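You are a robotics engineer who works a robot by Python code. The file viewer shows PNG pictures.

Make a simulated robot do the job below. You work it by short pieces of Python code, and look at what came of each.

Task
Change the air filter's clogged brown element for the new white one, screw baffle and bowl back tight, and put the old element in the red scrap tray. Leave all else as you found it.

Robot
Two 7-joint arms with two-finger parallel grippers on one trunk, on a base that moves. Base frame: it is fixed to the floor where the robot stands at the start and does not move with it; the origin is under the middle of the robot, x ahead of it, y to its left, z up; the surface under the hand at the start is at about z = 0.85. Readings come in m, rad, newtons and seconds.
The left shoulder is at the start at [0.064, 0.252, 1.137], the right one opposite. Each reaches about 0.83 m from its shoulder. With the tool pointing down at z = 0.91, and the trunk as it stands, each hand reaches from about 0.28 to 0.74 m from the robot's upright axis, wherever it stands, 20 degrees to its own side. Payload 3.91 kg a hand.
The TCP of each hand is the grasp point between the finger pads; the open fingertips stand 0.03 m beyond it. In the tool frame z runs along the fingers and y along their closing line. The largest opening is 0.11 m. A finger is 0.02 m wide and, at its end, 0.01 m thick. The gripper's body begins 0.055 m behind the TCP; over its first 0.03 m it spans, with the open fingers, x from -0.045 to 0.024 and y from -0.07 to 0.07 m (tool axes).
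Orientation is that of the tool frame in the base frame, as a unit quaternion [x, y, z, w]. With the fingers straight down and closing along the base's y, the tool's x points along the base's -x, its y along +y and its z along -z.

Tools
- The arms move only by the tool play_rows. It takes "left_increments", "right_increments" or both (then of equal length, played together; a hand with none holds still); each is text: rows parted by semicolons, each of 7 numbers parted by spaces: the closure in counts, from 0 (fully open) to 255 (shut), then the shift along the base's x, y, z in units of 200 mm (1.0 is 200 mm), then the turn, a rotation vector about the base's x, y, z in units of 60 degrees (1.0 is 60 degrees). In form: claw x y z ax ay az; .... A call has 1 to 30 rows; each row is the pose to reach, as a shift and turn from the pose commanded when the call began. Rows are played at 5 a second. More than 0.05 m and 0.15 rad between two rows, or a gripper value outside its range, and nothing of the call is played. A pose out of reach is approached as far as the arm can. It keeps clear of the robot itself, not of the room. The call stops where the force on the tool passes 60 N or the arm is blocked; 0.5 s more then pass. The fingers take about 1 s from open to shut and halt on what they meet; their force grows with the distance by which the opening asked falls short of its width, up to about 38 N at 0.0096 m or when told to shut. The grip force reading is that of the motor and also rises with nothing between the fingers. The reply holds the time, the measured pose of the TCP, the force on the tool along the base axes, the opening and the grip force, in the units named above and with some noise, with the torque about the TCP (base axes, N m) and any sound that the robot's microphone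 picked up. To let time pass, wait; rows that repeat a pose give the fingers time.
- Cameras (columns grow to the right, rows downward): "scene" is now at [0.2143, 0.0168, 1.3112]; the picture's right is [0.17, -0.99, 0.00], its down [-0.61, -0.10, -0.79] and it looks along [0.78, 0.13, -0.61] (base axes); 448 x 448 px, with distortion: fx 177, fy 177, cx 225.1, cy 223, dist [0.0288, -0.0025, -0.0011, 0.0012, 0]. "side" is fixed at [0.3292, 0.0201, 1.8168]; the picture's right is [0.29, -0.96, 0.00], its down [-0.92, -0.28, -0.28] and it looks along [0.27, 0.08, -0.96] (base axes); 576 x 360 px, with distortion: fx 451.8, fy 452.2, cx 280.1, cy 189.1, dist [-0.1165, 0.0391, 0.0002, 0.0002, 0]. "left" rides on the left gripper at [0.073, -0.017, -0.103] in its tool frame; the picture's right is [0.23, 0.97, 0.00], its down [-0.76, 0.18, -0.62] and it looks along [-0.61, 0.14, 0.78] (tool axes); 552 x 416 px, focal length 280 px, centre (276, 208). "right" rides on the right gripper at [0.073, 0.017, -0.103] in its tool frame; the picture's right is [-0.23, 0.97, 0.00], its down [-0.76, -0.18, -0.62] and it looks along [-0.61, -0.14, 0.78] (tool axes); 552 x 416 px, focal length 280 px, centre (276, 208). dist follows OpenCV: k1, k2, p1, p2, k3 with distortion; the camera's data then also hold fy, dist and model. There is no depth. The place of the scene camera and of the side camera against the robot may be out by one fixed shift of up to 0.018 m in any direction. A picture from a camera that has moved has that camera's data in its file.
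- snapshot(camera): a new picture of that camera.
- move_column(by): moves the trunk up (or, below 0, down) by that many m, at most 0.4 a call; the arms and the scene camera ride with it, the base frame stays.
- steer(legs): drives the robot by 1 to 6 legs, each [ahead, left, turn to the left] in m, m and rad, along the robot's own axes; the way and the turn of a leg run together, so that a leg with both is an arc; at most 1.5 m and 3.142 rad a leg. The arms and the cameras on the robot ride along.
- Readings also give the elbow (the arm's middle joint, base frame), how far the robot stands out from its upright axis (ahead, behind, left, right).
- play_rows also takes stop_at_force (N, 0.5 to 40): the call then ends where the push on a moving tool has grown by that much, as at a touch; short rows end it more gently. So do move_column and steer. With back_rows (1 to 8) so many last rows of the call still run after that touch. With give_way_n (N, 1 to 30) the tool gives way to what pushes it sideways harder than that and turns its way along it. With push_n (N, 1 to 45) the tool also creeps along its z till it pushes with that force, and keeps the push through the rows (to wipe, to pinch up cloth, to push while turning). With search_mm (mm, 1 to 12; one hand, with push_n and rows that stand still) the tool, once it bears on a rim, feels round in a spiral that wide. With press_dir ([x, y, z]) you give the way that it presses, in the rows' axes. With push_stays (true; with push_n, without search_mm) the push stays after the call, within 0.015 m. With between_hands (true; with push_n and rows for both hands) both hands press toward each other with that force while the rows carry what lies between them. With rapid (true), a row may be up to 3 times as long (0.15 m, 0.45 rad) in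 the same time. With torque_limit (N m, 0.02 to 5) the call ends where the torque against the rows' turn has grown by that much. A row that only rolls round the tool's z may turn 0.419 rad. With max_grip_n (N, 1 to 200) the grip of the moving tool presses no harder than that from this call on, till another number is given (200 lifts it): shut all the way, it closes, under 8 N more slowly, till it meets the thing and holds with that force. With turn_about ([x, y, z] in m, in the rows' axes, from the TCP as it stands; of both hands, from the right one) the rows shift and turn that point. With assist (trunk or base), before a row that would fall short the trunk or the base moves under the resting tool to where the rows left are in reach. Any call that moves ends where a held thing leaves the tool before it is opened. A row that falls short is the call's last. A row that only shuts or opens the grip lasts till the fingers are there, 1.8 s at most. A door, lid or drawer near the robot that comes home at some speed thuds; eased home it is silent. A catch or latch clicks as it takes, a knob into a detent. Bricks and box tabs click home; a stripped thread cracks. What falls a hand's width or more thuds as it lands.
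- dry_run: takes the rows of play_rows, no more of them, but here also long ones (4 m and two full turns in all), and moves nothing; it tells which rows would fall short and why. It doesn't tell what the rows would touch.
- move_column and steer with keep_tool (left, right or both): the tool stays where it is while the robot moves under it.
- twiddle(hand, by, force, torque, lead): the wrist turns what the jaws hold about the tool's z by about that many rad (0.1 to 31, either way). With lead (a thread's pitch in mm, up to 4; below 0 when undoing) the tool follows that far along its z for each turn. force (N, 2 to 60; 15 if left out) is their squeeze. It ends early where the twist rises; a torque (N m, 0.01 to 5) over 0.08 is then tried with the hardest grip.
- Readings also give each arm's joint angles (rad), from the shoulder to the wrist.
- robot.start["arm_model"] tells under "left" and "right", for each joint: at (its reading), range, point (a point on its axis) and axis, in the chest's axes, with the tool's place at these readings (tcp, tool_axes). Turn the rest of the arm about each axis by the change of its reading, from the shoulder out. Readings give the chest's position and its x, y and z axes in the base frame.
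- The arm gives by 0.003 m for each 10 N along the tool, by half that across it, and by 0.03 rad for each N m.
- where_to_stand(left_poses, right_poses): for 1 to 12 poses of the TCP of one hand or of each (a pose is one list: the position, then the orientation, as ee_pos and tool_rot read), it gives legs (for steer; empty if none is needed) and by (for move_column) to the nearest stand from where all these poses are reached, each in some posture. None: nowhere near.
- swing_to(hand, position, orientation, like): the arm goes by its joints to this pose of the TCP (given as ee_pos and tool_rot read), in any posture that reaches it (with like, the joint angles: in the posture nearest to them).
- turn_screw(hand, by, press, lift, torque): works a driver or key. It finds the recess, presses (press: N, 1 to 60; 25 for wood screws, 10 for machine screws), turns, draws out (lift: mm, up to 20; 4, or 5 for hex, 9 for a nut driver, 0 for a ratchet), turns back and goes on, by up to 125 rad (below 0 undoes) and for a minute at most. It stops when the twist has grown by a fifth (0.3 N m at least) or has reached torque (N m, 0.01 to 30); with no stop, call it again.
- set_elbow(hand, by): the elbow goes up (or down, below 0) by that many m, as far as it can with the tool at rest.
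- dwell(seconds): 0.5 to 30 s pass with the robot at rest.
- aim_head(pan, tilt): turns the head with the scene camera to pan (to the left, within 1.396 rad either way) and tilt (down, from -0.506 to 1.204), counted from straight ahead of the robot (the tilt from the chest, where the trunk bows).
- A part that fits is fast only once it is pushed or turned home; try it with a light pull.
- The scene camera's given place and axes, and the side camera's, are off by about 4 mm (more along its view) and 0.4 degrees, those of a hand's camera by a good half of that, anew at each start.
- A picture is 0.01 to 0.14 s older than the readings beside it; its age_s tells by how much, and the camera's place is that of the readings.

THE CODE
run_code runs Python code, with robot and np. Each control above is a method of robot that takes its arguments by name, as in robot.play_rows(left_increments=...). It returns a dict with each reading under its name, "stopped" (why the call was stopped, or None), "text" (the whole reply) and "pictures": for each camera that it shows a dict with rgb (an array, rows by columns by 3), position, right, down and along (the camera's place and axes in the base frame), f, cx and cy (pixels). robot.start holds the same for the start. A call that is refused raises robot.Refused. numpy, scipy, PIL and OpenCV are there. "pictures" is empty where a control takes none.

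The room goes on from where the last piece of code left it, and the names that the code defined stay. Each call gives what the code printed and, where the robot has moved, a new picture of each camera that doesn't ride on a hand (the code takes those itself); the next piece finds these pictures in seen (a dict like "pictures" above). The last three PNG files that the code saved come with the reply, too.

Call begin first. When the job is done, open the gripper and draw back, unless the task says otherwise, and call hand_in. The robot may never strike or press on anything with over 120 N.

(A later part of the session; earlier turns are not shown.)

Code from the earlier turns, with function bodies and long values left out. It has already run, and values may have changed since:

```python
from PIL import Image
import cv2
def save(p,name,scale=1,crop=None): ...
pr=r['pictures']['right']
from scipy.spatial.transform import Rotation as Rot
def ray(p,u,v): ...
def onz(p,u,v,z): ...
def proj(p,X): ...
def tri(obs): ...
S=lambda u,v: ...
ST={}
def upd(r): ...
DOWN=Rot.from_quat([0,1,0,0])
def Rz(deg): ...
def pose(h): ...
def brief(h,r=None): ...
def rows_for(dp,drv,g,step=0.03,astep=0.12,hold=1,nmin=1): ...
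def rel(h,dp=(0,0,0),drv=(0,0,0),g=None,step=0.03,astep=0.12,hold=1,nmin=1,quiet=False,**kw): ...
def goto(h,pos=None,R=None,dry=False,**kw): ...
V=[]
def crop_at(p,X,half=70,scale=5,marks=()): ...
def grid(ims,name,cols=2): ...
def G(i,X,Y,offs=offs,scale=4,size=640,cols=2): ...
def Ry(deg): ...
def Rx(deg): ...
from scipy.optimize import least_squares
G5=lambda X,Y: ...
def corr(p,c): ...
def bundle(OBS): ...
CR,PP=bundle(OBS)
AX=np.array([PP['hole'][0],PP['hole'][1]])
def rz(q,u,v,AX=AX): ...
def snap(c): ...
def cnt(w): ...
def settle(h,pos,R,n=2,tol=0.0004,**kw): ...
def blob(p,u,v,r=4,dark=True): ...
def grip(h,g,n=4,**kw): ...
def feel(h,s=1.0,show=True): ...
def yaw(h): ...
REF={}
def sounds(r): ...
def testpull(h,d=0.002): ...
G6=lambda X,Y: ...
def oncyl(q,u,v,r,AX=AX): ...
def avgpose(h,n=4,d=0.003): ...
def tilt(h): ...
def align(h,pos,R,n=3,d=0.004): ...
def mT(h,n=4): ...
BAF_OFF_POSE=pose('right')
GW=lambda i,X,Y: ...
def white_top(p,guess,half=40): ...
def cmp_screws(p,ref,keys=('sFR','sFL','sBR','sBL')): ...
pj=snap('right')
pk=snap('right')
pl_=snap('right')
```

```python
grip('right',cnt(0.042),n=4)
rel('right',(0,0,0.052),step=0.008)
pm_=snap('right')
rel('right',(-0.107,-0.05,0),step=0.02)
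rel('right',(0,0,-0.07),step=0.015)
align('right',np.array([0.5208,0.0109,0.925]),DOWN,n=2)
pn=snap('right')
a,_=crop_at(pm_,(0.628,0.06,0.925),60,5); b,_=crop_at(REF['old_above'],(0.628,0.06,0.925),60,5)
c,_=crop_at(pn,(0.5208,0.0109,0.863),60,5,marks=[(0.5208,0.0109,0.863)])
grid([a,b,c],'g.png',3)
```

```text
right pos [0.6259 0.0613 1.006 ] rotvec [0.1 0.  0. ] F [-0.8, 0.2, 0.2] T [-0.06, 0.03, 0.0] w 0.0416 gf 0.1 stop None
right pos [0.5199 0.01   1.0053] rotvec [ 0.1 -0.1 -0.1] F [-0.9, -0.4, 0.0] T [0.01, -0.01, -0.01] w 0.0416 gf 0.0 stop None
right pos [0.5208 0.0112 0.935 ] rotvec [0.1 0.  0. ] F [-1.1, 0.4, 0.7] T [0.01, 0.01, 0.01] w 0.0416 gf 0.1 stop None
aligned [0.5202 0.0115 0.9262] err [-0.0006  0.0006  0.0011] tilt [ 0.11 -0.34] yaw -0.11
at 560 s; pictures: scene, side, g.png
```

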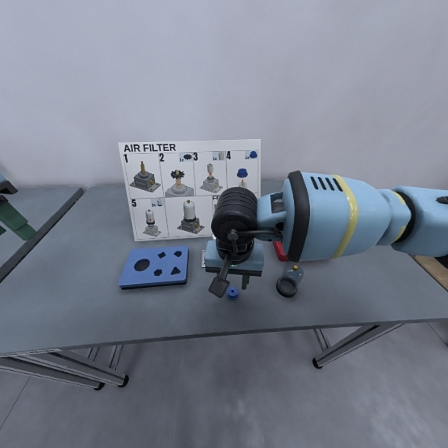

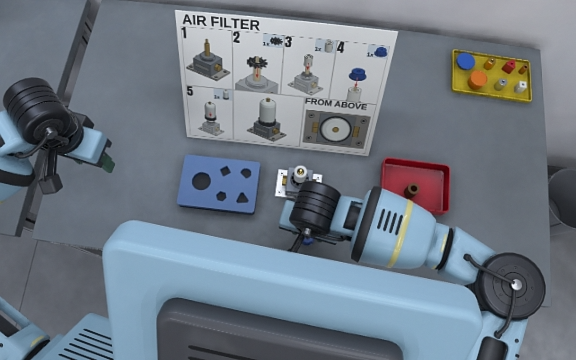

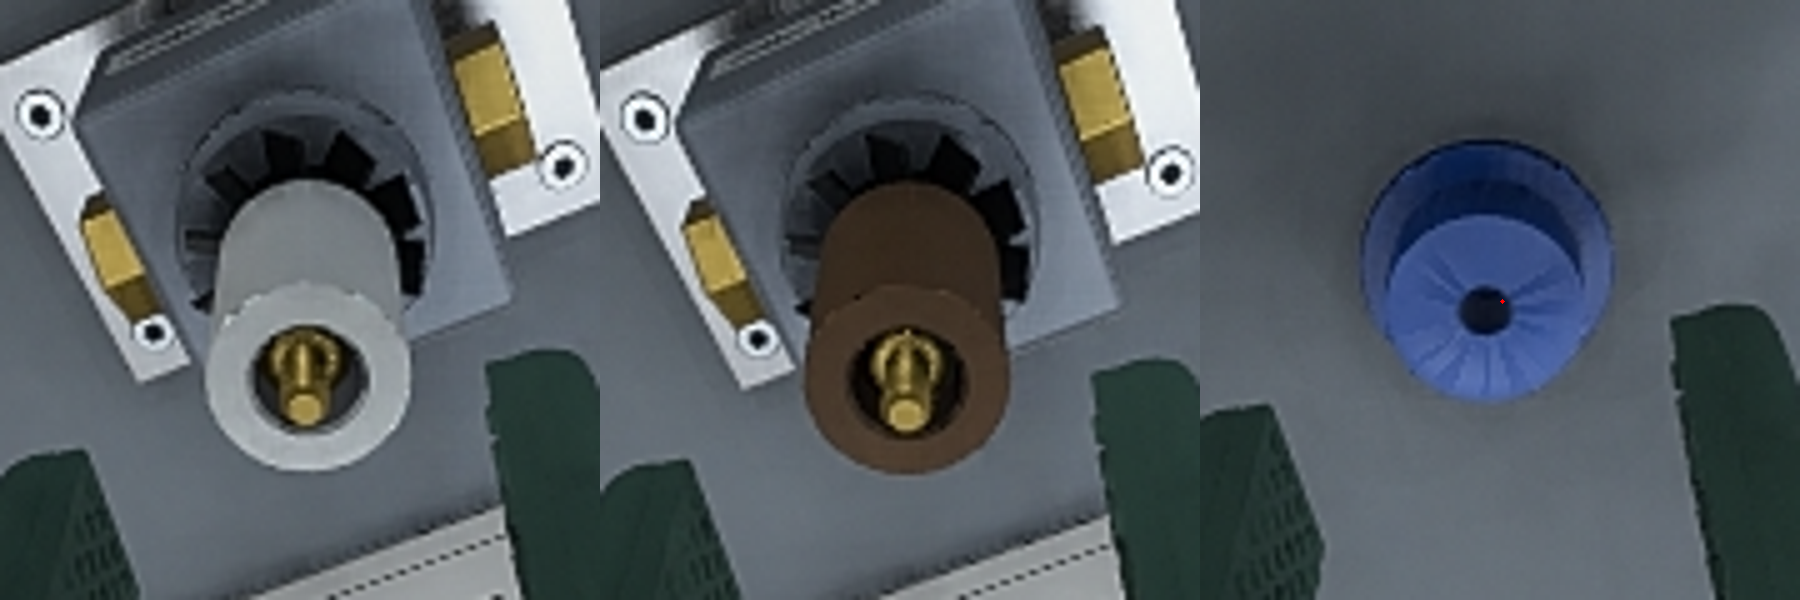

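```python
rel('right',(0.0002,-0.0006,-0.042),(0.004,0.001,0),step=0.004,stop_at_force=3); print(tilt('right'))
po=snap('right')
def hole(p,u=274,v=180): return blob(p,u,v,r=8)
for n,x in [('now',po),('park_open',REF['baffle_park_open']),('park',REF['baffle_park']),('off',REF['baffle_off']),('up',REF['baffle_up']),('t-90',REF['baffle_tight_-90']),('t-180',REF['baffle_tight_-180'])]: print(n,hole(x))
grid([cv2.resize(x['rgb'][120:220,220:330],None,fx=5,fy=5,interpolation=cv2.INTER_CUBIC) for x in (po,REF['baffle_park_open'])],'g.png',2)
```

```text
right pos [0.521  0.011  0.8844] rotvec [ 0.1  0.1 -0.1] F [0.6, 0.2, 0.4] T [-0.03, 0.03, 0.02] w 0.0416 gf 0.1 stop None
[-0.11  0.11]
now [273.1662 178.4695]
park_open [273.8183 179.636 ]
park [273.9314 179.7987]
off [273.7172 179.4404]
up [273.5135 179.5134]
t-90 [273.8515 179.5488]
t-180 [274.1168 179.996 ]
at 563 s; pictures: scene, side, g.png
```

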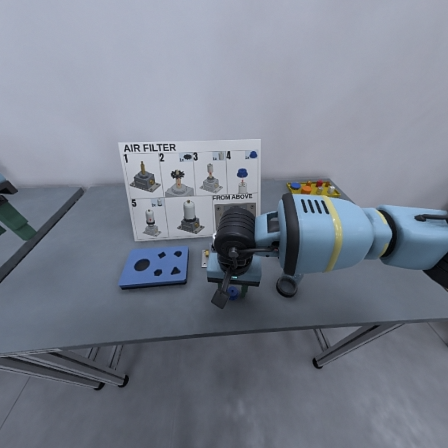

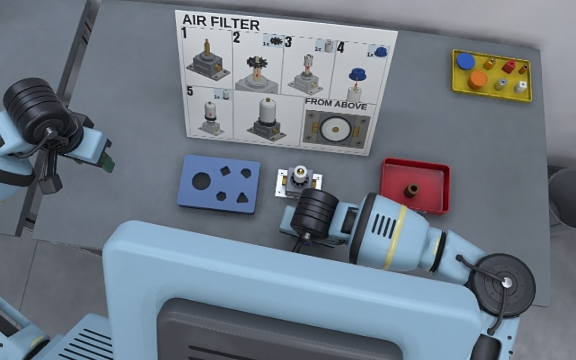

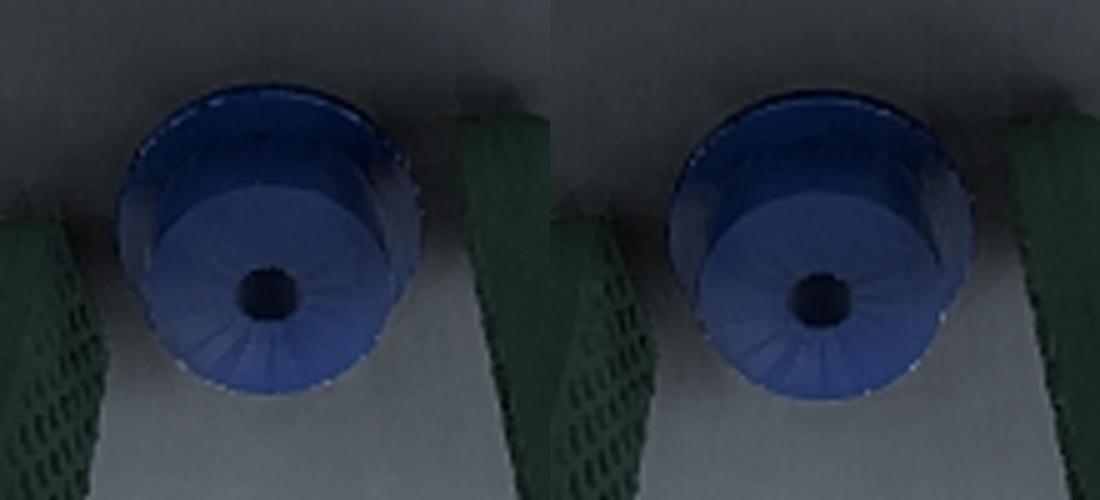

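```python
rel('right',drv=(0,0,-np.pi/2),astep=0.14,hold=2,g=cnt(0.036))
grip('right',255,max_grip_n=8); feel('right'); print(hole(snap('right')))
grip('right',cnt(0.034),n=3,max_grip_n=20)
rel('right',drv=(0,0,np.pi/2),astep=0.14,hold=2); print(hole(snap('right')))
grip('right',255,max_grip_n=22); feel('right'); print(hole(snap('right')),tilt('right'))
rel('right',(0,0,0.02),step=0.006)
rel('right',(0,0,0.125),step=0.02)
goto('right',(0.6283,0.0610,1.03),DOWN,step=0.02)
align('right',np.array([0.6283,0.0610,1.0]),DOWN,n=3)
pp=snap('right'); print(hole(pp)); save(pp,'r.png',2)
```

```text
right pos [0.521  0.0112 0.8842] rotvec [  0.1   0.  -90.2] F [-0.5, 0.2, -0.1] T [-0.01, 0.01, 0.01] w 0.0359 gf 0.1 stop None
right pos [0.5211 0.0112 0.8842] yaw -90.2 meanF [0.01, -0.39, 0.03] T [0.02, 0.02, 0.02] w 0.0252 gf 10.4
[274.0427 180.342 ]
right pos [0.5208 0.0111 0.8839] rotvec [0.1 0.  0. ] F [-0.3, 0.3, 0.3] T [0.0, -0.02, -0.01] w 0.0345 gf 0.1 stop None
[273.5759 180.7199]
right pos [0.5213 0.0114 0.8831] yaw 0.0 meanF [-0.21, 0.06, 0.03] T [0.0, 0.02, 0.01] w 0.0243 gf 22.0
[274.0858 180.6632] [0.   0.11]
right pos [0.5221 0.0117 0.9032] rotvec [0.1 0.  0. ] F [0.0, 0.8, -0.7] T [0.04, -0.01, -0.02] w 0.0243 gf 21.5 stop None
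right pos [0.5202 0.0105 1.0304] rotvec [0.1 0.  0. ] F [-0.7, 0.3, -0.2] T [-0.01, 0.02, -0.04] w 0.0243 gf 22.4 stop None
right pos [0.6282 0.06   1.0283] rotvec [0. 0. 0.] F [0.7, -0.8, -0.8] T [-0.03, -0.01, 0.04] w 0.0243 gf 22.1 stop None
aligned [0.6283 0.0616 0.9997] err [ 0.      0.0006 -0.0003] tilt [0. 0.] yaw 0.0
[273.8191 180.3721]
at 589 s; pictures: scene, side, r.png
```

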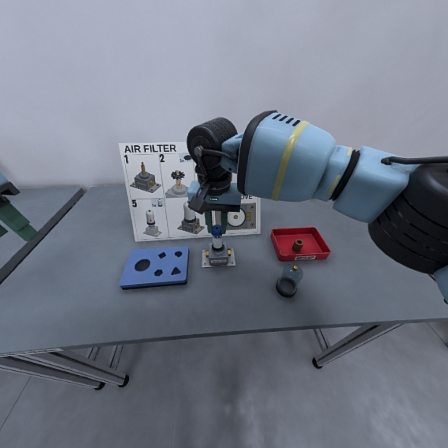

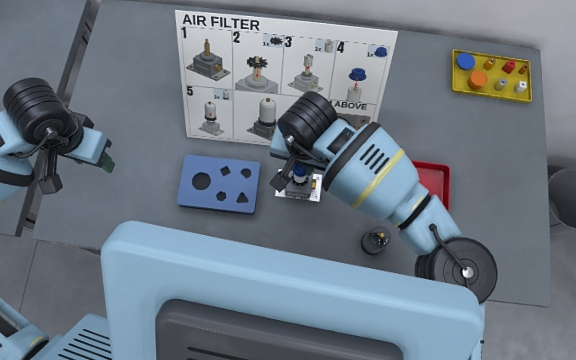

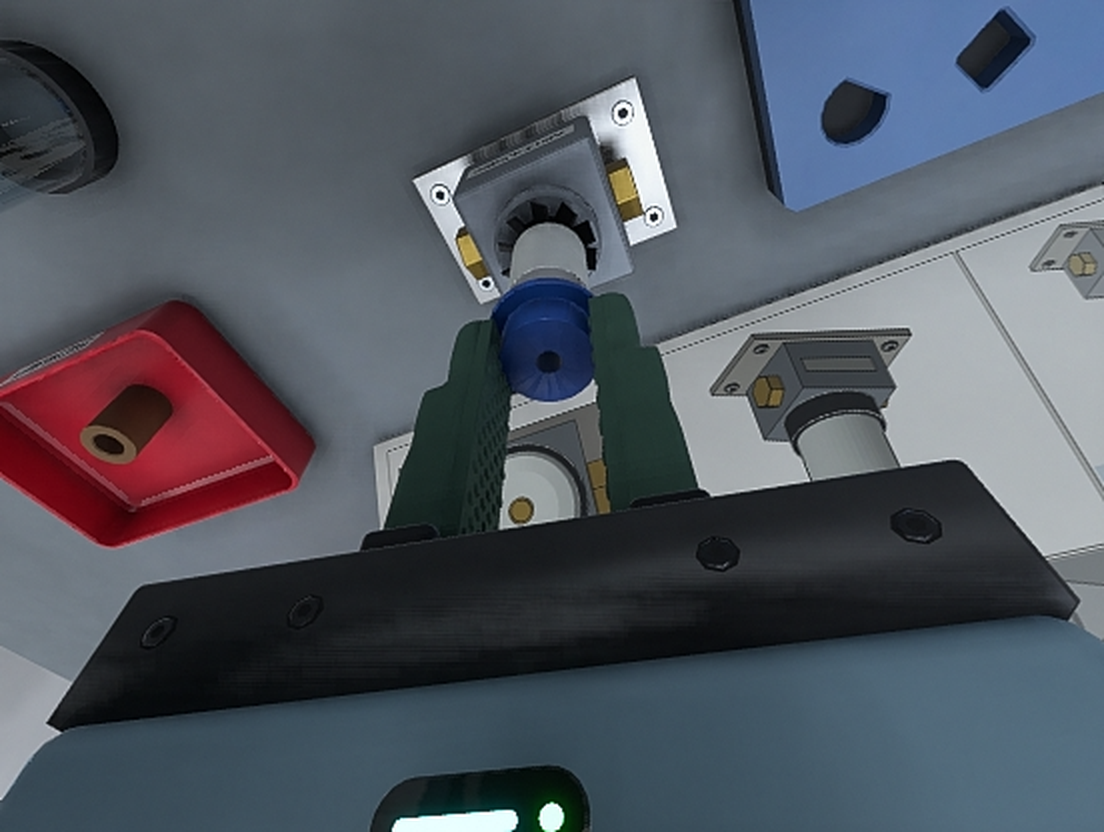

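```python
R0=Rot.from_quat(robot.start['right_tool_rot'])
CAMAX=R0.inv().apply(np.array([pr['right'],pr['down'],pr['along']]))
CAMP=np.array([0.0725,0.017,-0.1025])
def camfrom(p,pos,R):
    q={k:p[k] for k in('rgb','f','cx','cy')}
    q['position']=pos+R.apply(CAMP); q['right'],q['down'],q['along']=R.apply(CAMAX)
    return corr(q,CR)
def vispos(p,pos,R,keys=None,show=False):
    q=camfrom(p,pos,R)
    if keys is None: keys=['sFR','sFL','sBL']
    obs={}
    for k in keys:
        e=proj(q,PP[k]); g=cv2.GaussianBlur(p['rgb'].astype(float).mean(2),(0,0),1.0)
        x0,y0=int(round(e[0])),int(round(e[1])); w=g[y0-4:y0+5,x0-4:x0+5]; iy,ix=np.unravel_index(w.argmin(),w.shape)
        obs[k]=blob(p,x0-4+ix,y0-4+iy,r=3)
    def res(x): 
        qq=camfrom(p,x,R); return np.concatenate([proj(qq,PP[k])-obs[k] for k in keys]+[[(x[2]-pos[2])/0.0006*0.15]])
    s=least_squares(res,pos,x_scale=0.001)
    if show: print('res',np.round(s.fun,2))
    return s.x
print('off',BAF_OFF_POSE[0],vispos(REF['baffle_off'],*BAF_OFF_POSE,show=True))
print('now',pose('right')[0],vispos(pp,*pose('right'),show=True))
rel('right',(0,-0.0003,-0.006),hold=2)
pq=snap('right'); print('now',pose('right')[0],vispos(pq,*pose('right'),show=True),tilt('right'))
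```

```text
res [ 0.    0.28 -0.1  -0.02  0.11 -0.27 -0.  ]
off [0.6285 0.0613 0.9864] [0.6279 0.0614 0.9864]
res [-0.09  0.25 -0.12 -0.06  0.23 -0.16  0.21]
now [0.6281 0.0613 0.9987] [0.6273 0.062  0.9995]
right pos [0.6283 0.0598 0.9936] rotvec [0.1 0.  0. ] F [-0.7, 0.1, -0.2] T [0.02, 0.0, -0.01] w 0.0243 gf 22.0 stop None
res [-0.    0.4  -0.06 -0.15  0.07 -0.24  0.09]
now [0.6283 0.0598 0.9936] [0.6276 0.0608 0.994 ] [0.   0.11]
at 589 s; pictures: scene, side
```

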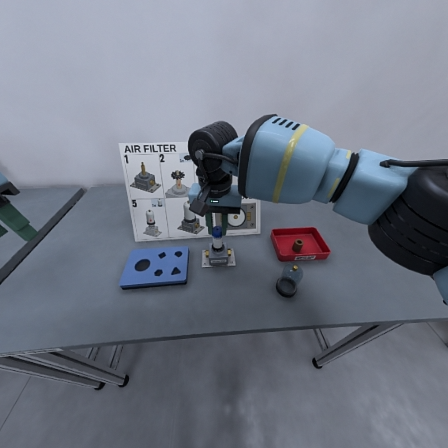

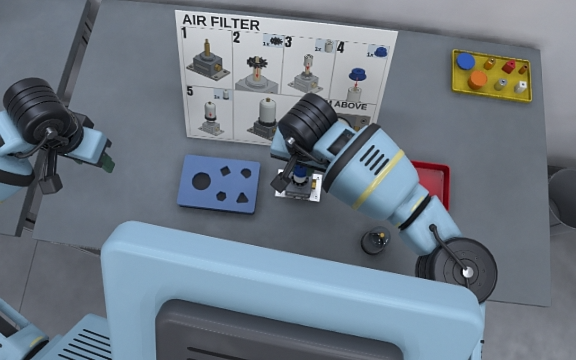

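```python
r=rel('right',(0.0002,0.0003,-0.012),step=0.0008,stop_at_force=2.5)
feel('right')
pq=snap('right'); print('now',pose('right')[0],vispos(pq,*pose('right'),show=True),tilt('right'),hole(pq),sounds(r))
grid([cv2.resize(x['rgb'][30:230,195:355],None,fx=4,fy=4,interpolation=cv2.INTER_CUBIC) for x in (pq,REF['baffle_off'])],'g.png',2)
```

```text
right pos [0.6282 0.0602 0.9847] rotvec [0. 0. 0.] F [0.2, -0.3, 0.9] T [-0.01, 0.03, -0.02] w 0.0243 gf 22.5 stop stopped in row 13 (right hand): the force on the tool changed by as much as was asked; the commanded pose now lies on the row's line, as far along as the tool got
right pos [0.6282 0.0602 0.9847] yaw 0.0 meanF [0.08, 0.24, 0.08] T [-0.04, 0.0, -0.01] w 0.0243 gf 22.3
res [-0.07  0.39 -0.01 -0.14  0.08 -0.21  0.21]
now [0.6282 0.0602 0.9847] [0.6275 0.0614 0.9855] [0. 0.] [273.9933 180.2418] ["stopped in row 13 (right hand): the force on the tool changed by as much as was asked; the commanded pose now lies on the row's line, as far along as the tool got"]
at 593 s; pictures: scene, side, g.png
```

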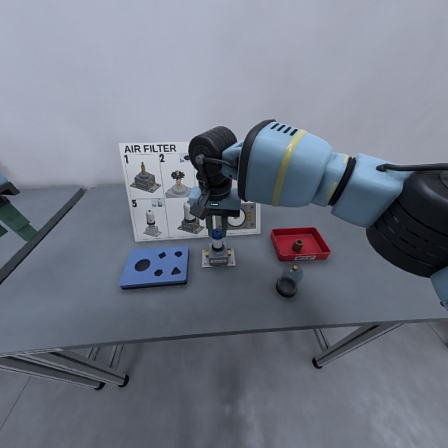

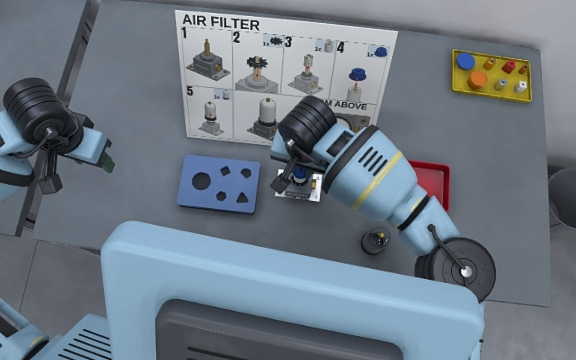

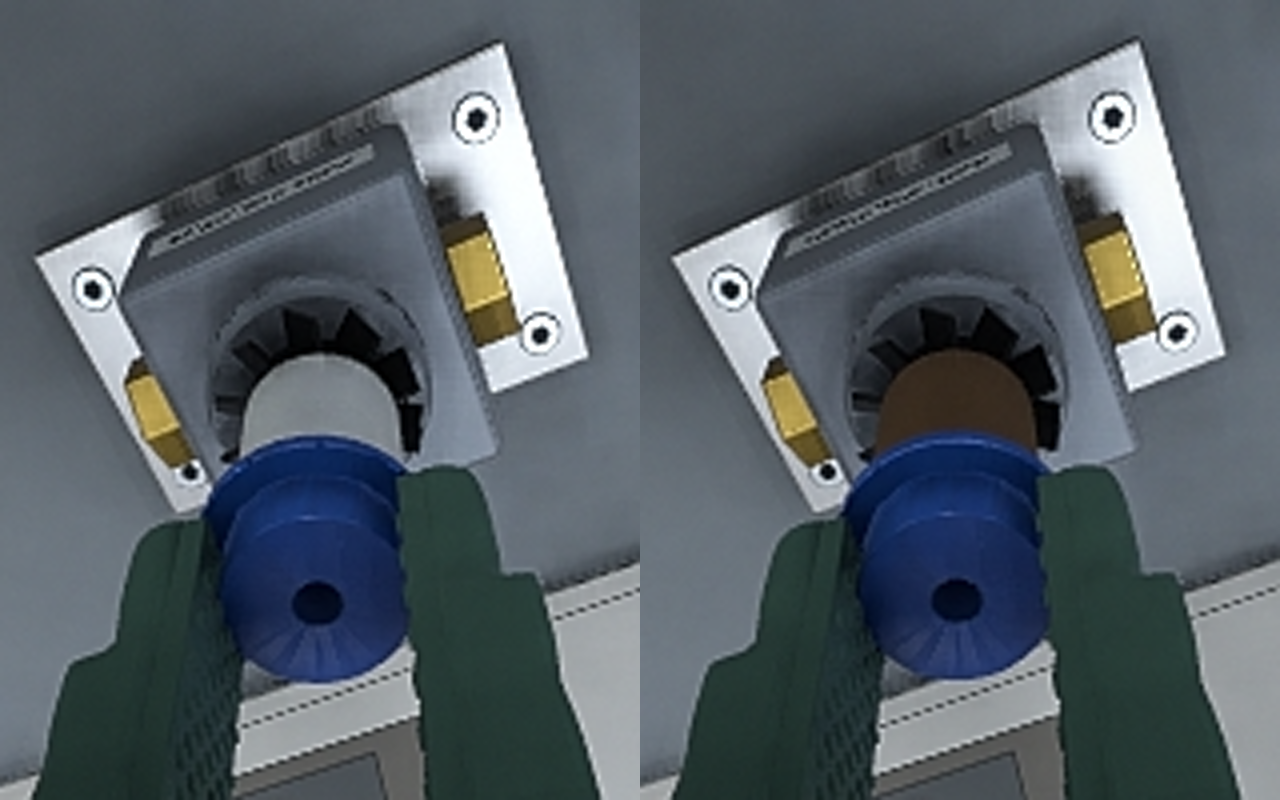

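```python
r=rel('right',(0,0,-0.0013),hold=4,quiet=True); print(r['right_mean force'])
tin=0
for k in range(4):
    r=rel('right',(0,0,-0.000125),(0,0,-np.pi/4),astep=0.08,hold=3,quiet=True); tin+=np.pi/4
    print(round(tin,2),'yaw',round(yaw('right')),'F',r['right_mean force'],'T',mT('right',2),'z',r['right_ee_pos'][2],sounds(r))
    if abs(ST['right_ft_torque'][2])>0.1: break
print(testpull('right',0.003))
```

```text
[0.2, -0.27, 2.39]
0.79 yaw -45 F [0.91, 0.03, 4.16] T [-0.04  0.02  0.03] z 0.9845 []
1.57 yaw -90 F [0.78, 0.05, 3.04] T [-0.01   0.01  -0.005] z 0.9844 []
2.36 yaw -135 F [1.04, 0.07, 3.05] T [-0.03  0.    0.01] z 0.9843 []
3.14 yaw 180 F [-0.04, -1.47, 2.76] T [-0.03   0.015  0.01 ] z 0.9842 []
([-0.43, -2.45, -3.73], 0.9843)
at 609 s; pictures: scene, side
```

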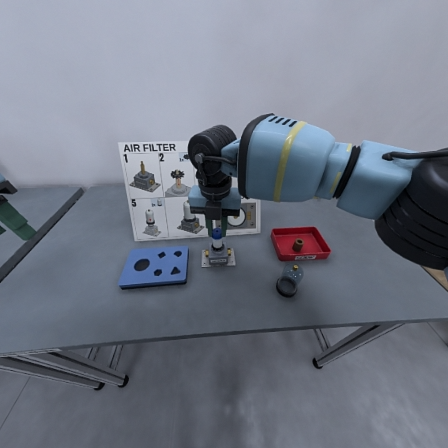

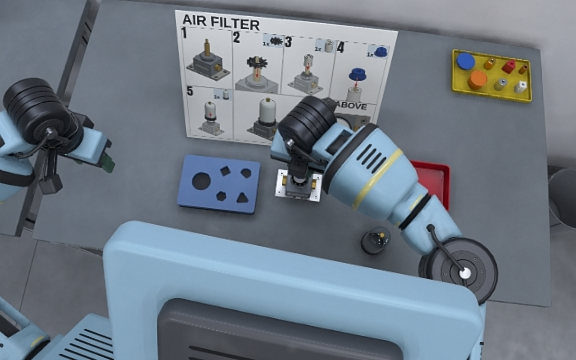

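```python
rel('right',(0,-0.0002,0.0013),hold=1,quiet=True)
stop=False
for s in range(5):
    grip('right',cnt(0.033),n=3)
    rel('right',drv=(0,0,np.pi),astep=0.3,hold=1,quiet=True)
    grip('right',255,max_grip_n=22)
    for k in range(2):
        r=rel('right',(0,0,-0.00025),(0,0,-np.pi/2),astep=0.1,hold=3,quiet=True,torque_limit=0.12); tin+=np.pi/2
        print(round(tin,2),'yaw',round(yaw('right')),'F',r.get('right_mean force'),'T',r['right_ft_torque'],'z',r['right_ee_pos'][2],sounds(r))
        if r['stopped']: stop=True; break
    if stop: break
pq=snap('right'); print(hole(pq)); save(pq,'r.png',2)
```

```text
4.71 yaw -90 F [-0.03, 0.14, 0.11] T [-0.03, -0.02, 0.0] z 0.9838 []
6.28 yaw 180 F [-0.02, -0.18, 0.26] T [-0.03, 0.03, -0.01] z 0.9836 []
7.85 yaw -90 F [-0.25, -2.93, 0.13] T [-0.02, -0.08, -0.03] z 0.9838 []
9.42 yaw 180 F [0.34, 0.07, -0.12] T [0.01, -0.04, -0.05] z 0.9835 []
11.0 yaw -90 F [0.15, -0.55, 0.22] T [-0.03, -0.03, 0.02] z 0.9837 []
12.57 yaw 180 F [0.06, 0.24, 0.03] T [0.0, -0.04, 0.03] z 0.9834 []
14.14 yaw -90 F [-0.23, 0.19, -0.02] T [-0.01, 0.0, 0.0] z 0.9848 []
15.71 yaw 180 F [0.32, -0.31, -0.04] T [-0.04, 0.0, -0.01] z 0.9845 []
17.28 yaw -90 F [0.45, 0.19, 2.5] T [-0.01, 0.04, -0.02] z 0.9847 []
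18.85 yaw 180 F [0.16, -0.19, 0.13] T [0.01, 0.02, -0.03] z 0.9845 []
[273.9631 179.5951]
at 675 s; pictures: scene, side, r.png
```

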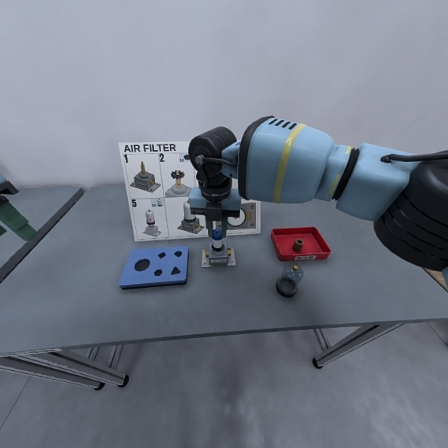

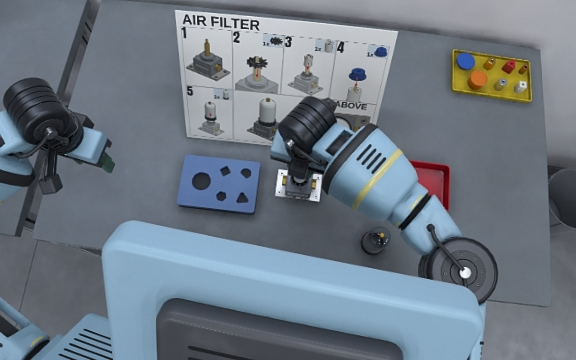

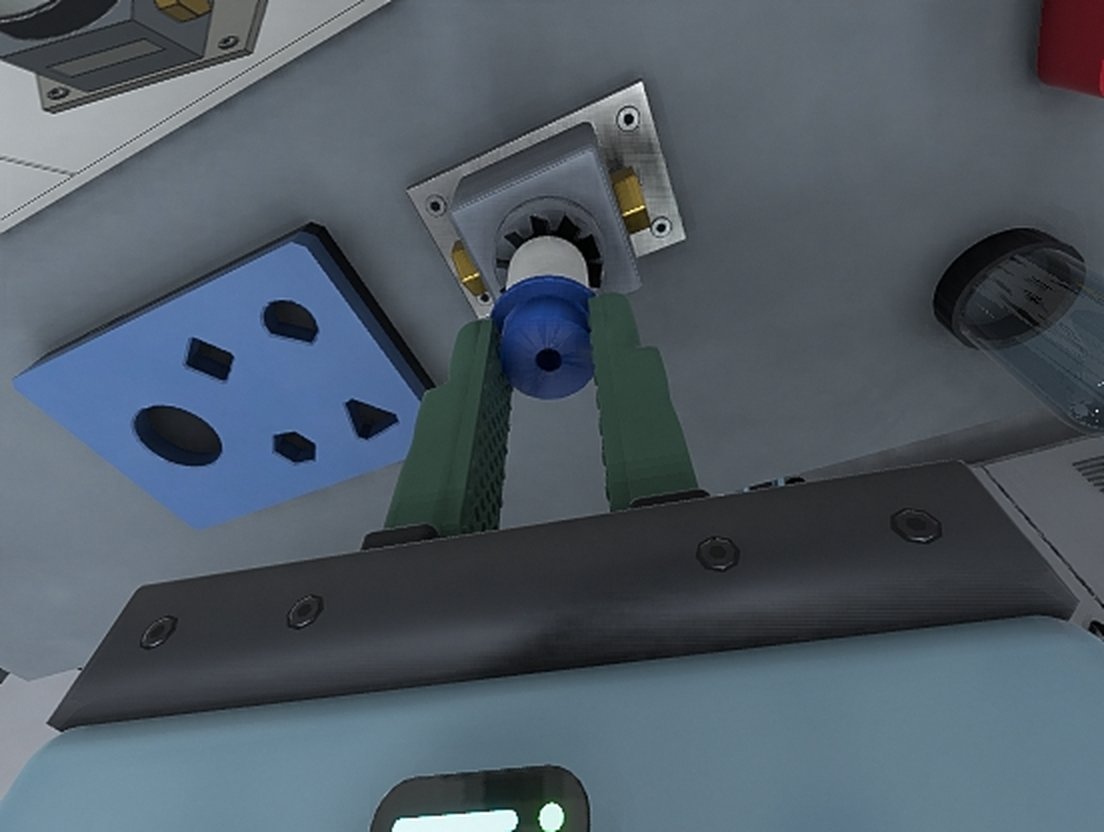

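```python
stop=False
for s in range(3):
    grip('right',cnt(0.033),n=3)
    rel('right',drv=(0,0,np.pi),astep=0.3,hold=1,quiet=True)
    grip('right',255,max_grip_n=200)
    out=[]
    for k in range(20):
        d=np.pi/20
        r=rel('right',(0,0,-0.001*d/6.283),(0,0,-d),astep=0.04,hold=1,quiet=True,torque_limit=0.12); tin+=d
        t=r['right_ft_torque'][2]; out.append((round(tin,2),t))
        if r['stopped'] or (t>0.06 and mT('right',3)[2]>0.055): stop=True; break
    print(out); 
    if stop: break
print(sounds(r)); print(mT('right',6)); feel('right')
```

```text
[(19.01, 0.0), (19.16, 0.05), (19.32, 0.05), (19.48, 0.0), (19.63, 0.03), (19.79, 0.0), (19.95, 0.01), (20.11, 0.04), (20.26, 0.03), (20.42, 0.02), (20.58, 0.03), (20.73, -0.02), (20.89, 0.02), (21.05, 0.03), (21.21, 0.01), (21.36, -0.02), (21.52, 0.03), (21.68, 0.02), (21.83, 0.04), (21.99, 0.05)]
[(22.15, 0.05), (22.31, -0.01), (22.46, -0.01), (22.62, 0.01), (22.78, 0.02), (22.93, -0.03), (23.09, 0.03), (23.25, 0.02), (23.4, 0.02), (23.56, -0.02), (23.72, 0.04), (23.88, 0.06), (24.03, 0.0), (24.19, 0.06), (24.35, 0.09), (24.5, 0.03), (24.66, 0.06), (24.82, 0.09), (24.98, 0.06), (25.13, 0.05)]
[(25.29, -0.05)]
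['stopped in row 3 (right hand): the torque grew by the amount asked; the commanded pose is now the measured one']
[-0.005  0.002 -0.003]
right pos [0.6293 0.0616 0.984 ] yaw -3.0 meanF [0.03, -0.05, 0.09] T [0.01, 0.0, -0.01] w 0.0239 gf 38.3
at 742 s; pictures: scene, side
```

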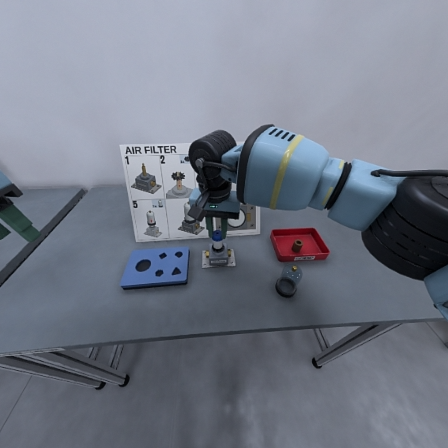

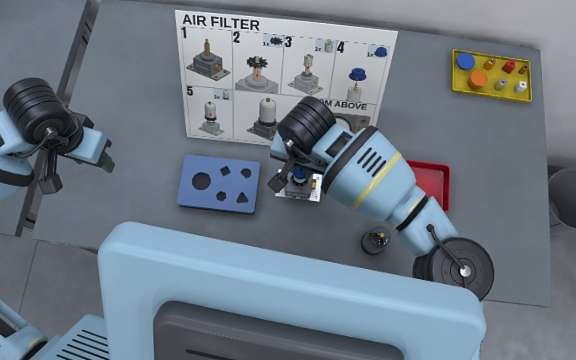

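```python
tin=25.13+np.radians(3)
for k in range(15):
    d=0.012
    r=rel('right',drv=(0,0,-d),hold=1,quiet=True); tin+=d
    t=mT('right',2)
    print(round(tin,3),'j7',ST['right_joint angles'][6],r['right_ft_torque'][2],t,sounds(r))
    if t[2]>0.16: break
```

```text
25.194 j7 -1.943 0.08 [-0.005 -0.015  0.025] []
25.206 j7 -1.927 0.11 [0.01  0.    0.065] []
25.218 j7 -1.92 0.07 [-0.01   0.02   0.025] []
25.23 j7 -1.902 0.07 [0.005 0.02  0.05 ] []
25.242 j7 -1.895 0.06 [-0.02  -0.025  0.035] []
25.254 j7 -1.878 0.11 [0.015 0.015 0.06 ] []
25.266 j7 -1.871 0.07 [-0.01   0.     0.045] []
25.278 j7 -1.855 0.09 [-0.015  0.005  0.055] []
25.29 j7 -1.847 0.11 [-0.005 -0.005  0.045] []
25.302 j7 -1.833 0.13 [0.    0.    0.035] []
25.314 j7 -1.822 0.13 [-0.015 -0.035  0.045] []
25.326 j7 -1.812 0.17 [-0.01  0.01  0.06] []
25.338 j7 -1.798 0.12 [-0.005 -0.025  0.07 ] []
25.35 j7 -1.785 0.13 [-0.005  0.01   0.035] []
25.362 j7 -1.775 0.11 [0.005 0.03  0.045] []
at 759 s; pictures: scene, side
```

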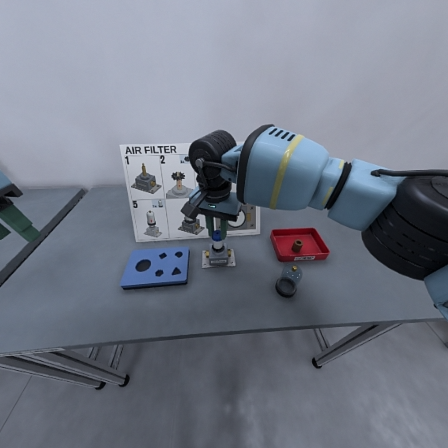

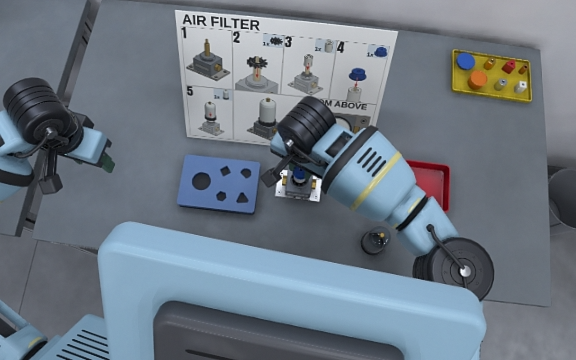

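```python
hist=[]
for k in range(40):
    d=0.015
    r=rel('right',drv=(0,0,-d),hold=1,quiet=True); tin+=d
    t=r['right_ft_torque'][2]; hist.append((round(tin,3),t))
    if sounds(r): print(sounds(r)); break
    if t>0.22 or (len(hist)>=3 and np.mean([h[1] for h in hist[-3:]])>0.17): break
print(hist)
print(mT('right',3))
```

```text
[(np.float64(25.377), 0.09), (np.float64(25.392), 0.09), (np.float64(25.407), 0.14), (np.float64(25.422), 0.09), (np.float64(25.437), 0.09), (np.float64(25.452), 0.1), (np.float64(25.467), 0.11), (np.float64(25.482), 0.09), (np.float64(25.497), 0.11), (np.float64(25.512), 0.11), (np.float64(25.527), 0.08), (np.float64(25.542), 0.09), (np.float64(25.557), 0.1), (np.float64(25.572), 0.13), (np.float64(25.587), 0.1), (np.float64(25.602), 0.12), (np.float64(25.617), 0.15), (np.float64(25.632), 0.12), (np.float64(25.647), 0.12), (np.float64(25.662), 0.15), (np.float64(25.677), 0.16), (np.float64(25.692), 0.1), (np.float64(25.707), 0.17), (np.float64(25.722), 0.11), (np.float64(25.737), 0.15), (np.float64(25.752), 0.15), (np.float64(25.767), 0.18), (np.float64(25.782), 0.13), (np.float64(25.797), 0.15), (np.float64(25.812), 0.2), (np.float64(25.827), 0.13), (np.float64(25.842), 0.1), (np.float64(25.857), 0.13), (np.float64(25.872), 0.12), (np.float64(25.887), 0.14), (np.float64(25.902), 0.16), (np.float64(25.917), 0.2), (np.float64(25.932), 0.18)]
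[-0.003  0.003  0.057]
at 780 s; pictures: scene, side
```

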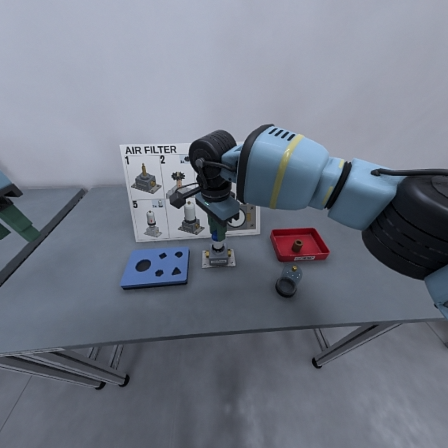

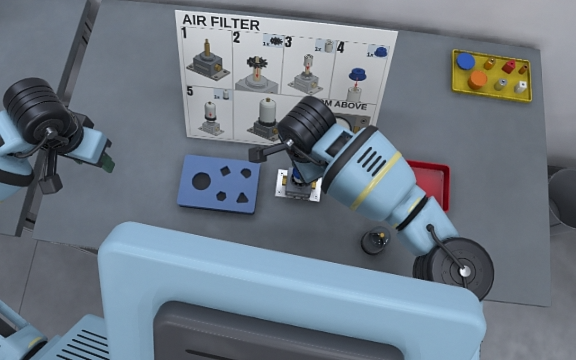

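```python
def rect(p,z,half=0.035,n=420,c=AX):
    xs=np.linspace(half,-half,n); X,Y=np.meshgrid(xs+c[0],xs+c[1],indexing='ij')
    Pw=np.stack([X,Y,np.full_like(X,z)],-1)-np.array(p['position'])
    d=Pw@p['along']; u=p['cx']+p['f']*(Pw@p['right'])/d; v=p['cy']+p['f']*(Pw@p['down'])/d
    im=cv2.remap(p['rgb'],u.astype(np.float32),v.astype(np.float32),cv2.INTER_CUBIC)
    return (255*(im/255.)**0.6).astype(np.uint8)
pt=snap('right')
grid([rect(x,0.908) for x in (REF['baffle_tight_-90'],REF['baffle_off'],REF['old_up'],pp,pq,pt)],'g.png',3)
```

```text
at 780 s; pictures: g.png
```

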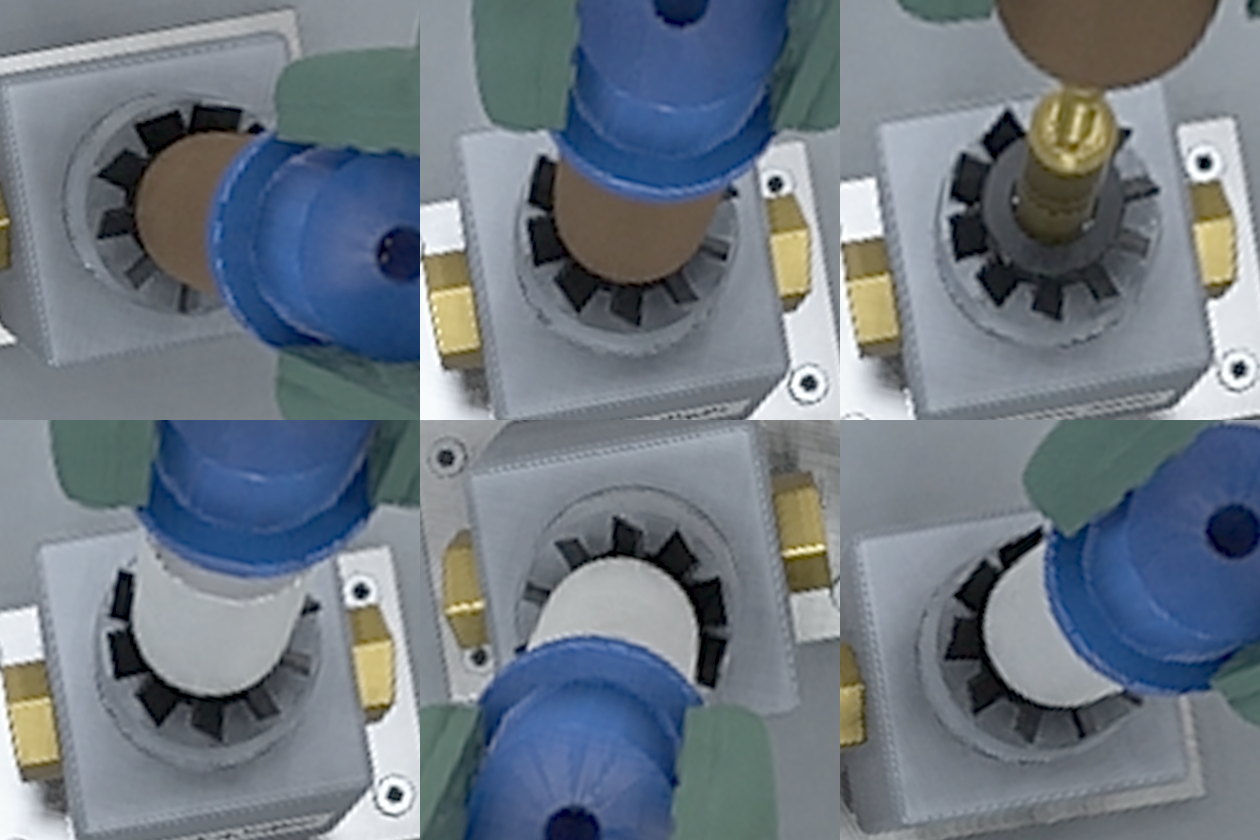

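```python
TIN_MAX=tin; back=0; hist=[]
for d in [0.012]*10+[0.05]*16:
    r=rel('right',drv=(0,0,d),hold=1,quiet=True); back+=d
    hist.append((round(back,2),r['right_ft_torque'][2]))
    if sounds(r): print(sounds(r)); break
tin-=back
print(hist, yaw('right'))
```

```text
[(0.01, -0.14), (0.02, -0.12), (0.04, -0.13), (0.05, -0.12), (0.06, -0.12), (0.07, -0.11), (0.08, -0.14), (0.1, -0.13), (0.11, -0.12), (0.12, -0.2), (0.17, -0.13), (0.22, -0.14), (0.27, -0.13), (0.32, -0.11), (0.37, -0.1), (0.42, -0.16), (0.47, -0.09), (0.52, -0.06), (0.57, -0.13), (0.62, -0.12), (0.67, -0.11), (0.72, -0.08), (0.77, -0.09), (0.82, -0.12), (0.87, -0.11), (0.92, -0.06)] 6.537819844065589
at 793 s; pictures: scene, side
```

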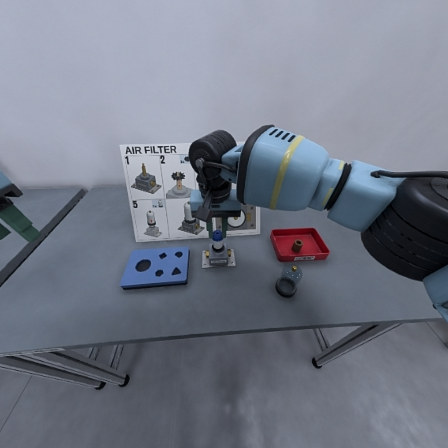

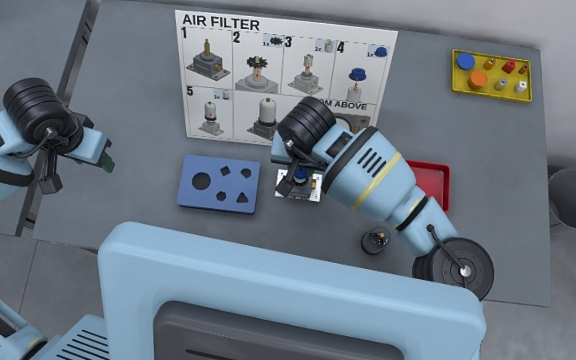

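```python
hist=[]
while tin<26.2:
    d=0.05 if tin<25.75 else 0.015
    r=rel('right',drv=(0,0,-d),hold=1,quiet=True); tin+=d
    t=r['right_ft_torque'][2]; hist.append((round(float(tin),2),t))
    if sounds(r): print(sounds(r)); break
    if t>0.25 or (len(hist)>=5 and np.mean([h[1] for h in hist[-5:]])>0.185): break
print(hist, yaw('right'))
```

```text
[(25.06, 0.11), (25.11, 0.12), (25.16, 0.13), (25.21, 0.11), (25.26, 0.09), (25.31, 0.08), (25.36, 0.12), (25.41, 0.11), (25.46, 0.09), (25.51, 0.09), (25.56, 0.18), (25.61, 0.18), (25.66, 0.14), (25.71, 0.18), (25.76, 0.16), (25.78, 0.18), (25.79, 0.13), (25.81, 0.17), (25.82, 0.16), (25.84, 0.16), (25.85, 0.16), (25.87, 0.16), (25.88, 0.16), (25.9, 0.15), (25.91, 0.14), (25.93, 0.14), (25.94, 0.19), (25.96, 0.17), (25.97, 0.18), (25.99, 0.18), (26.0, 0.19), (26.02, 0.27)] -50.31034791919654
at 810 s; pictures: scene, side
```

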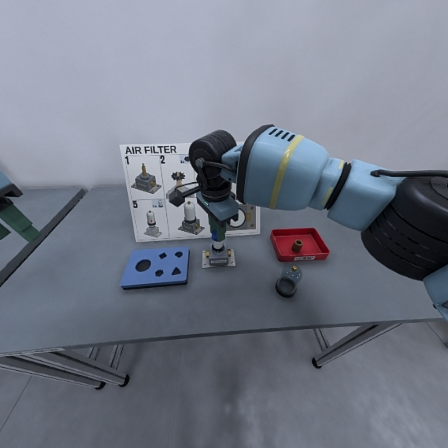

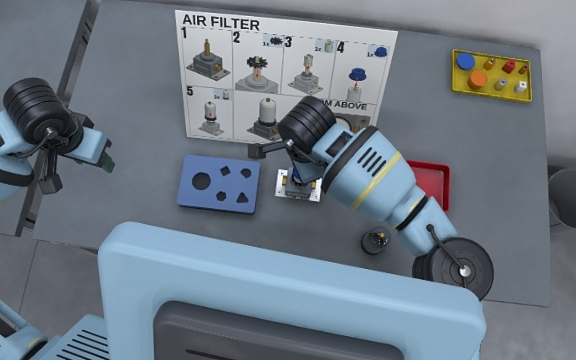

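```python
print(mT('right',6), ST['right_joint angles'])
feel('right')
```

```text
[-0.01   0.017  0.063] [2.103, -0.054, -1.573, 1.08, -1.506, 1.604, -1.119]
right pos [0.6294 0.0615 0.984 ] yaw -50.9 meanF [-0.11, 0.08, 0.1] T [0.01, -0.01, 0.03] w 0.0239 gf 38.0
at 813 s; pictures: scene, side
```

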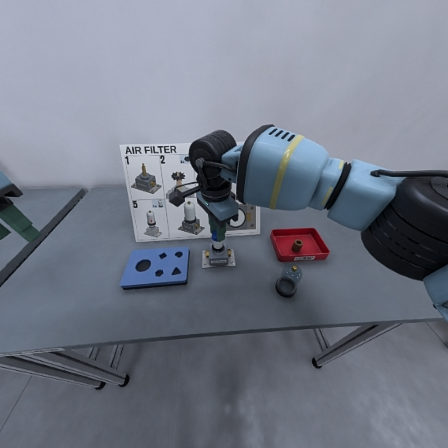

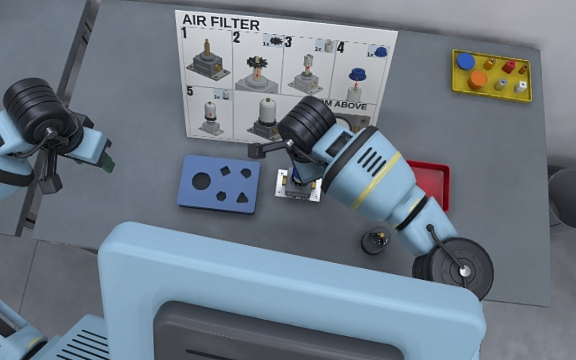

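```python
KNOWN=set(k for k in robot.start.keys())|{h+x for h in('left','right') for x in('_mean force'," joints allow a turn about the tool's z of")}
def sounds(r): return [l for l in r['text'].split('\n') if l.split(':')[0] not in KNOWN]
for k in range(2):
    r=rel('right',drv=(0,0,-0.012),hold=1,quiet=True); tin+=0.012
    print(round(tin,3),r['right_ft_torque'],sounds(r))
    if r['right_ft_torque'][2]>0.22: break
print(testpull('right',0.002))
pt=snap('right'); print(hole(pt),pose('right')[0])
```

```text
26.029 [0.03, 0.02, 0.15] []
26.041 [-0.03, -0.02, 0.16] []
([-0.81, 0.24, -5.42], 0.984)
[273.6368 178.1554] [0.6294 0.0615 0.984 ]
at 816 s; pictures: scene, side
```

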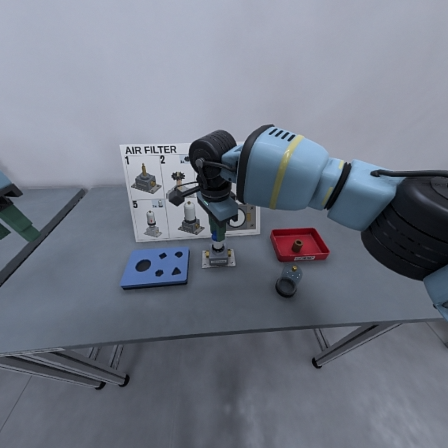

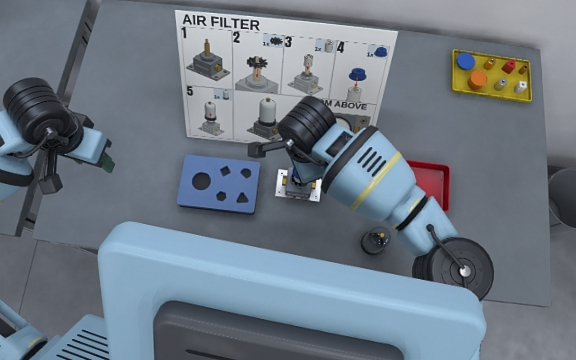

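```python
hist=[]
for k in range(10):
    r=rel('right',drv=(0,0,-0.015),hold=1,quiet=True); tin+=0.015
    t=r['right_ft_torque'][2]; hist.append(t)
    if sounds(r): print(sounds(r)); break
    if len(hist)>=2 and min(hist[-2:])>0.23: break
print(hist,tin)
grip('right',cnt(0.05),n=4)
rel('right',(0,0,0.05),step=0.01)
goto('right',(0.56,0.04,1.035),Rz(10)*DOWN,g=cnt(0.07))
goto('right',(0.5643,0.0466,0.9845),Rz(10)*Ry(-42.4)*DOWN)
pv=snap('right')
a,o7=crop_at(pv,(0.628,0.06,0.925),80,4); b,_=crop_at(V[6],(0.628,0.06,0.925),80,4); grid([a[::-1,::-1],b[::-1,::-1]],'g.png')
```

```text
[0.19, 0.16, 0.17, 0.14, 0.23, 0.21, 0.29, 0.21, 0.31, 0.24] 26.191359877559883
right pos [0.6284 0.0618 1.0342] rotvec [ -0.2   0.  -60.9] F [-1.1, -0.3, 0.7] T [0.03, 0.03, 0.02] w 0.0498 gf 0.1 stop None
right pos [0.5589 0.0392 1.0348] rotvec [ 0.   0.  10.2] F [0.1, 1.3, -0.1] T [0.01, -0.01, -0.03] w 0.0698 gf 0.1 stop None
right pos [0.5666 0.0465 0.9837] rotvec [  3.8 -42.4   9.3] F [0.7, 0.3, -0.2] T [-0.04, 0.0, 0.0] w 0.0698 gf 0.2 stop None
at 828 s; pictures: scene, side, g.png
```

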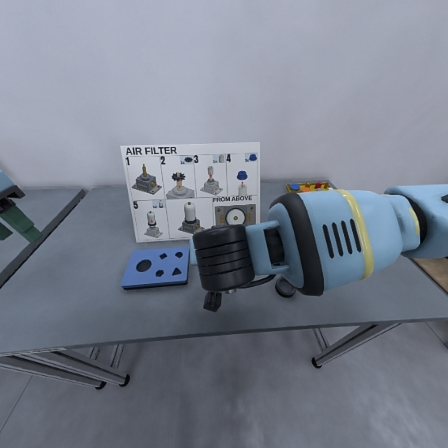

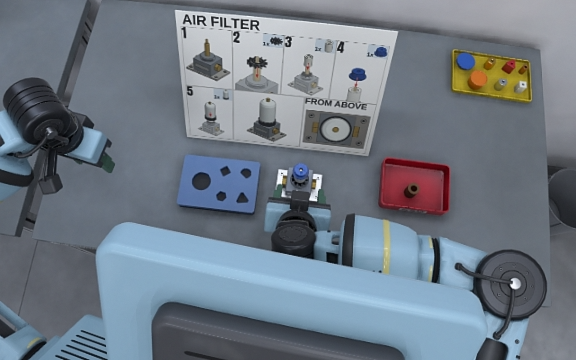

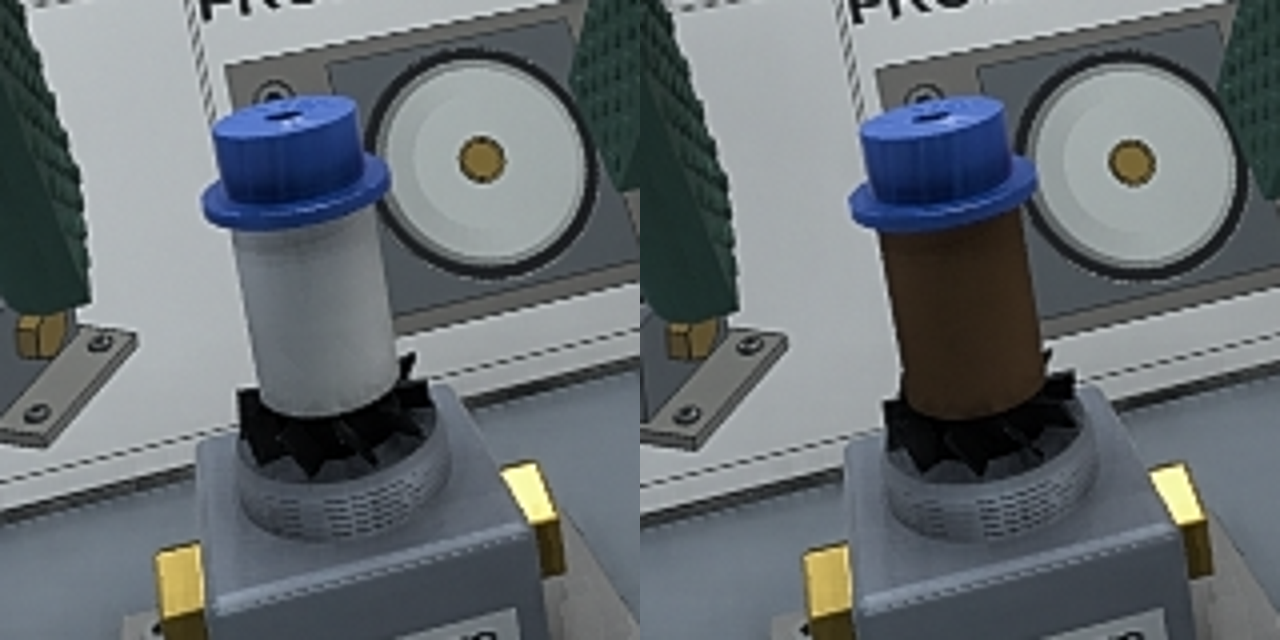

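```python
goto('right',(0.555,0.03,1.04),Rz(0)*DOWN)
goto('right',(0.55,-0.1292,1.03),Rz(-91.9)*DOWN)
align('right',np.array([0.55,-0.1292,1.0]),Rz(-91.9)*DOWN,n=2)
pw=snap('right')
a,_=crop_at(pw,(0.55,-0.1292,0.91),80,5,marks=[(0.55,-0.1292,0.9465)]); Image.fromarray(a).save('g.png')
```

```text
right pos [0.5531 0.0297 1.042 ] rotvec [-0.2  0.2  0.2] F [0.6, -0.1, 0.2] T [-0.02, -0.01, 0.01] w 0.0698 gf 0.3 stop None
right pos [ 0.5503 -0.129   1.0282] rotvec [  0.3  -0.3 -92.1] F [-0.8, -0.1, -1.0] T [-0.03, 0.03, 0.02] w 0.0698 gf 0.0 stop None
aligned [ 0.5491 -0.1292  1.    ] err [-0.0009  0.      0.    ] tilt [-0.24 -0.08] yaw -91.94
at 839 s; pictures: scene, side, g.png
```

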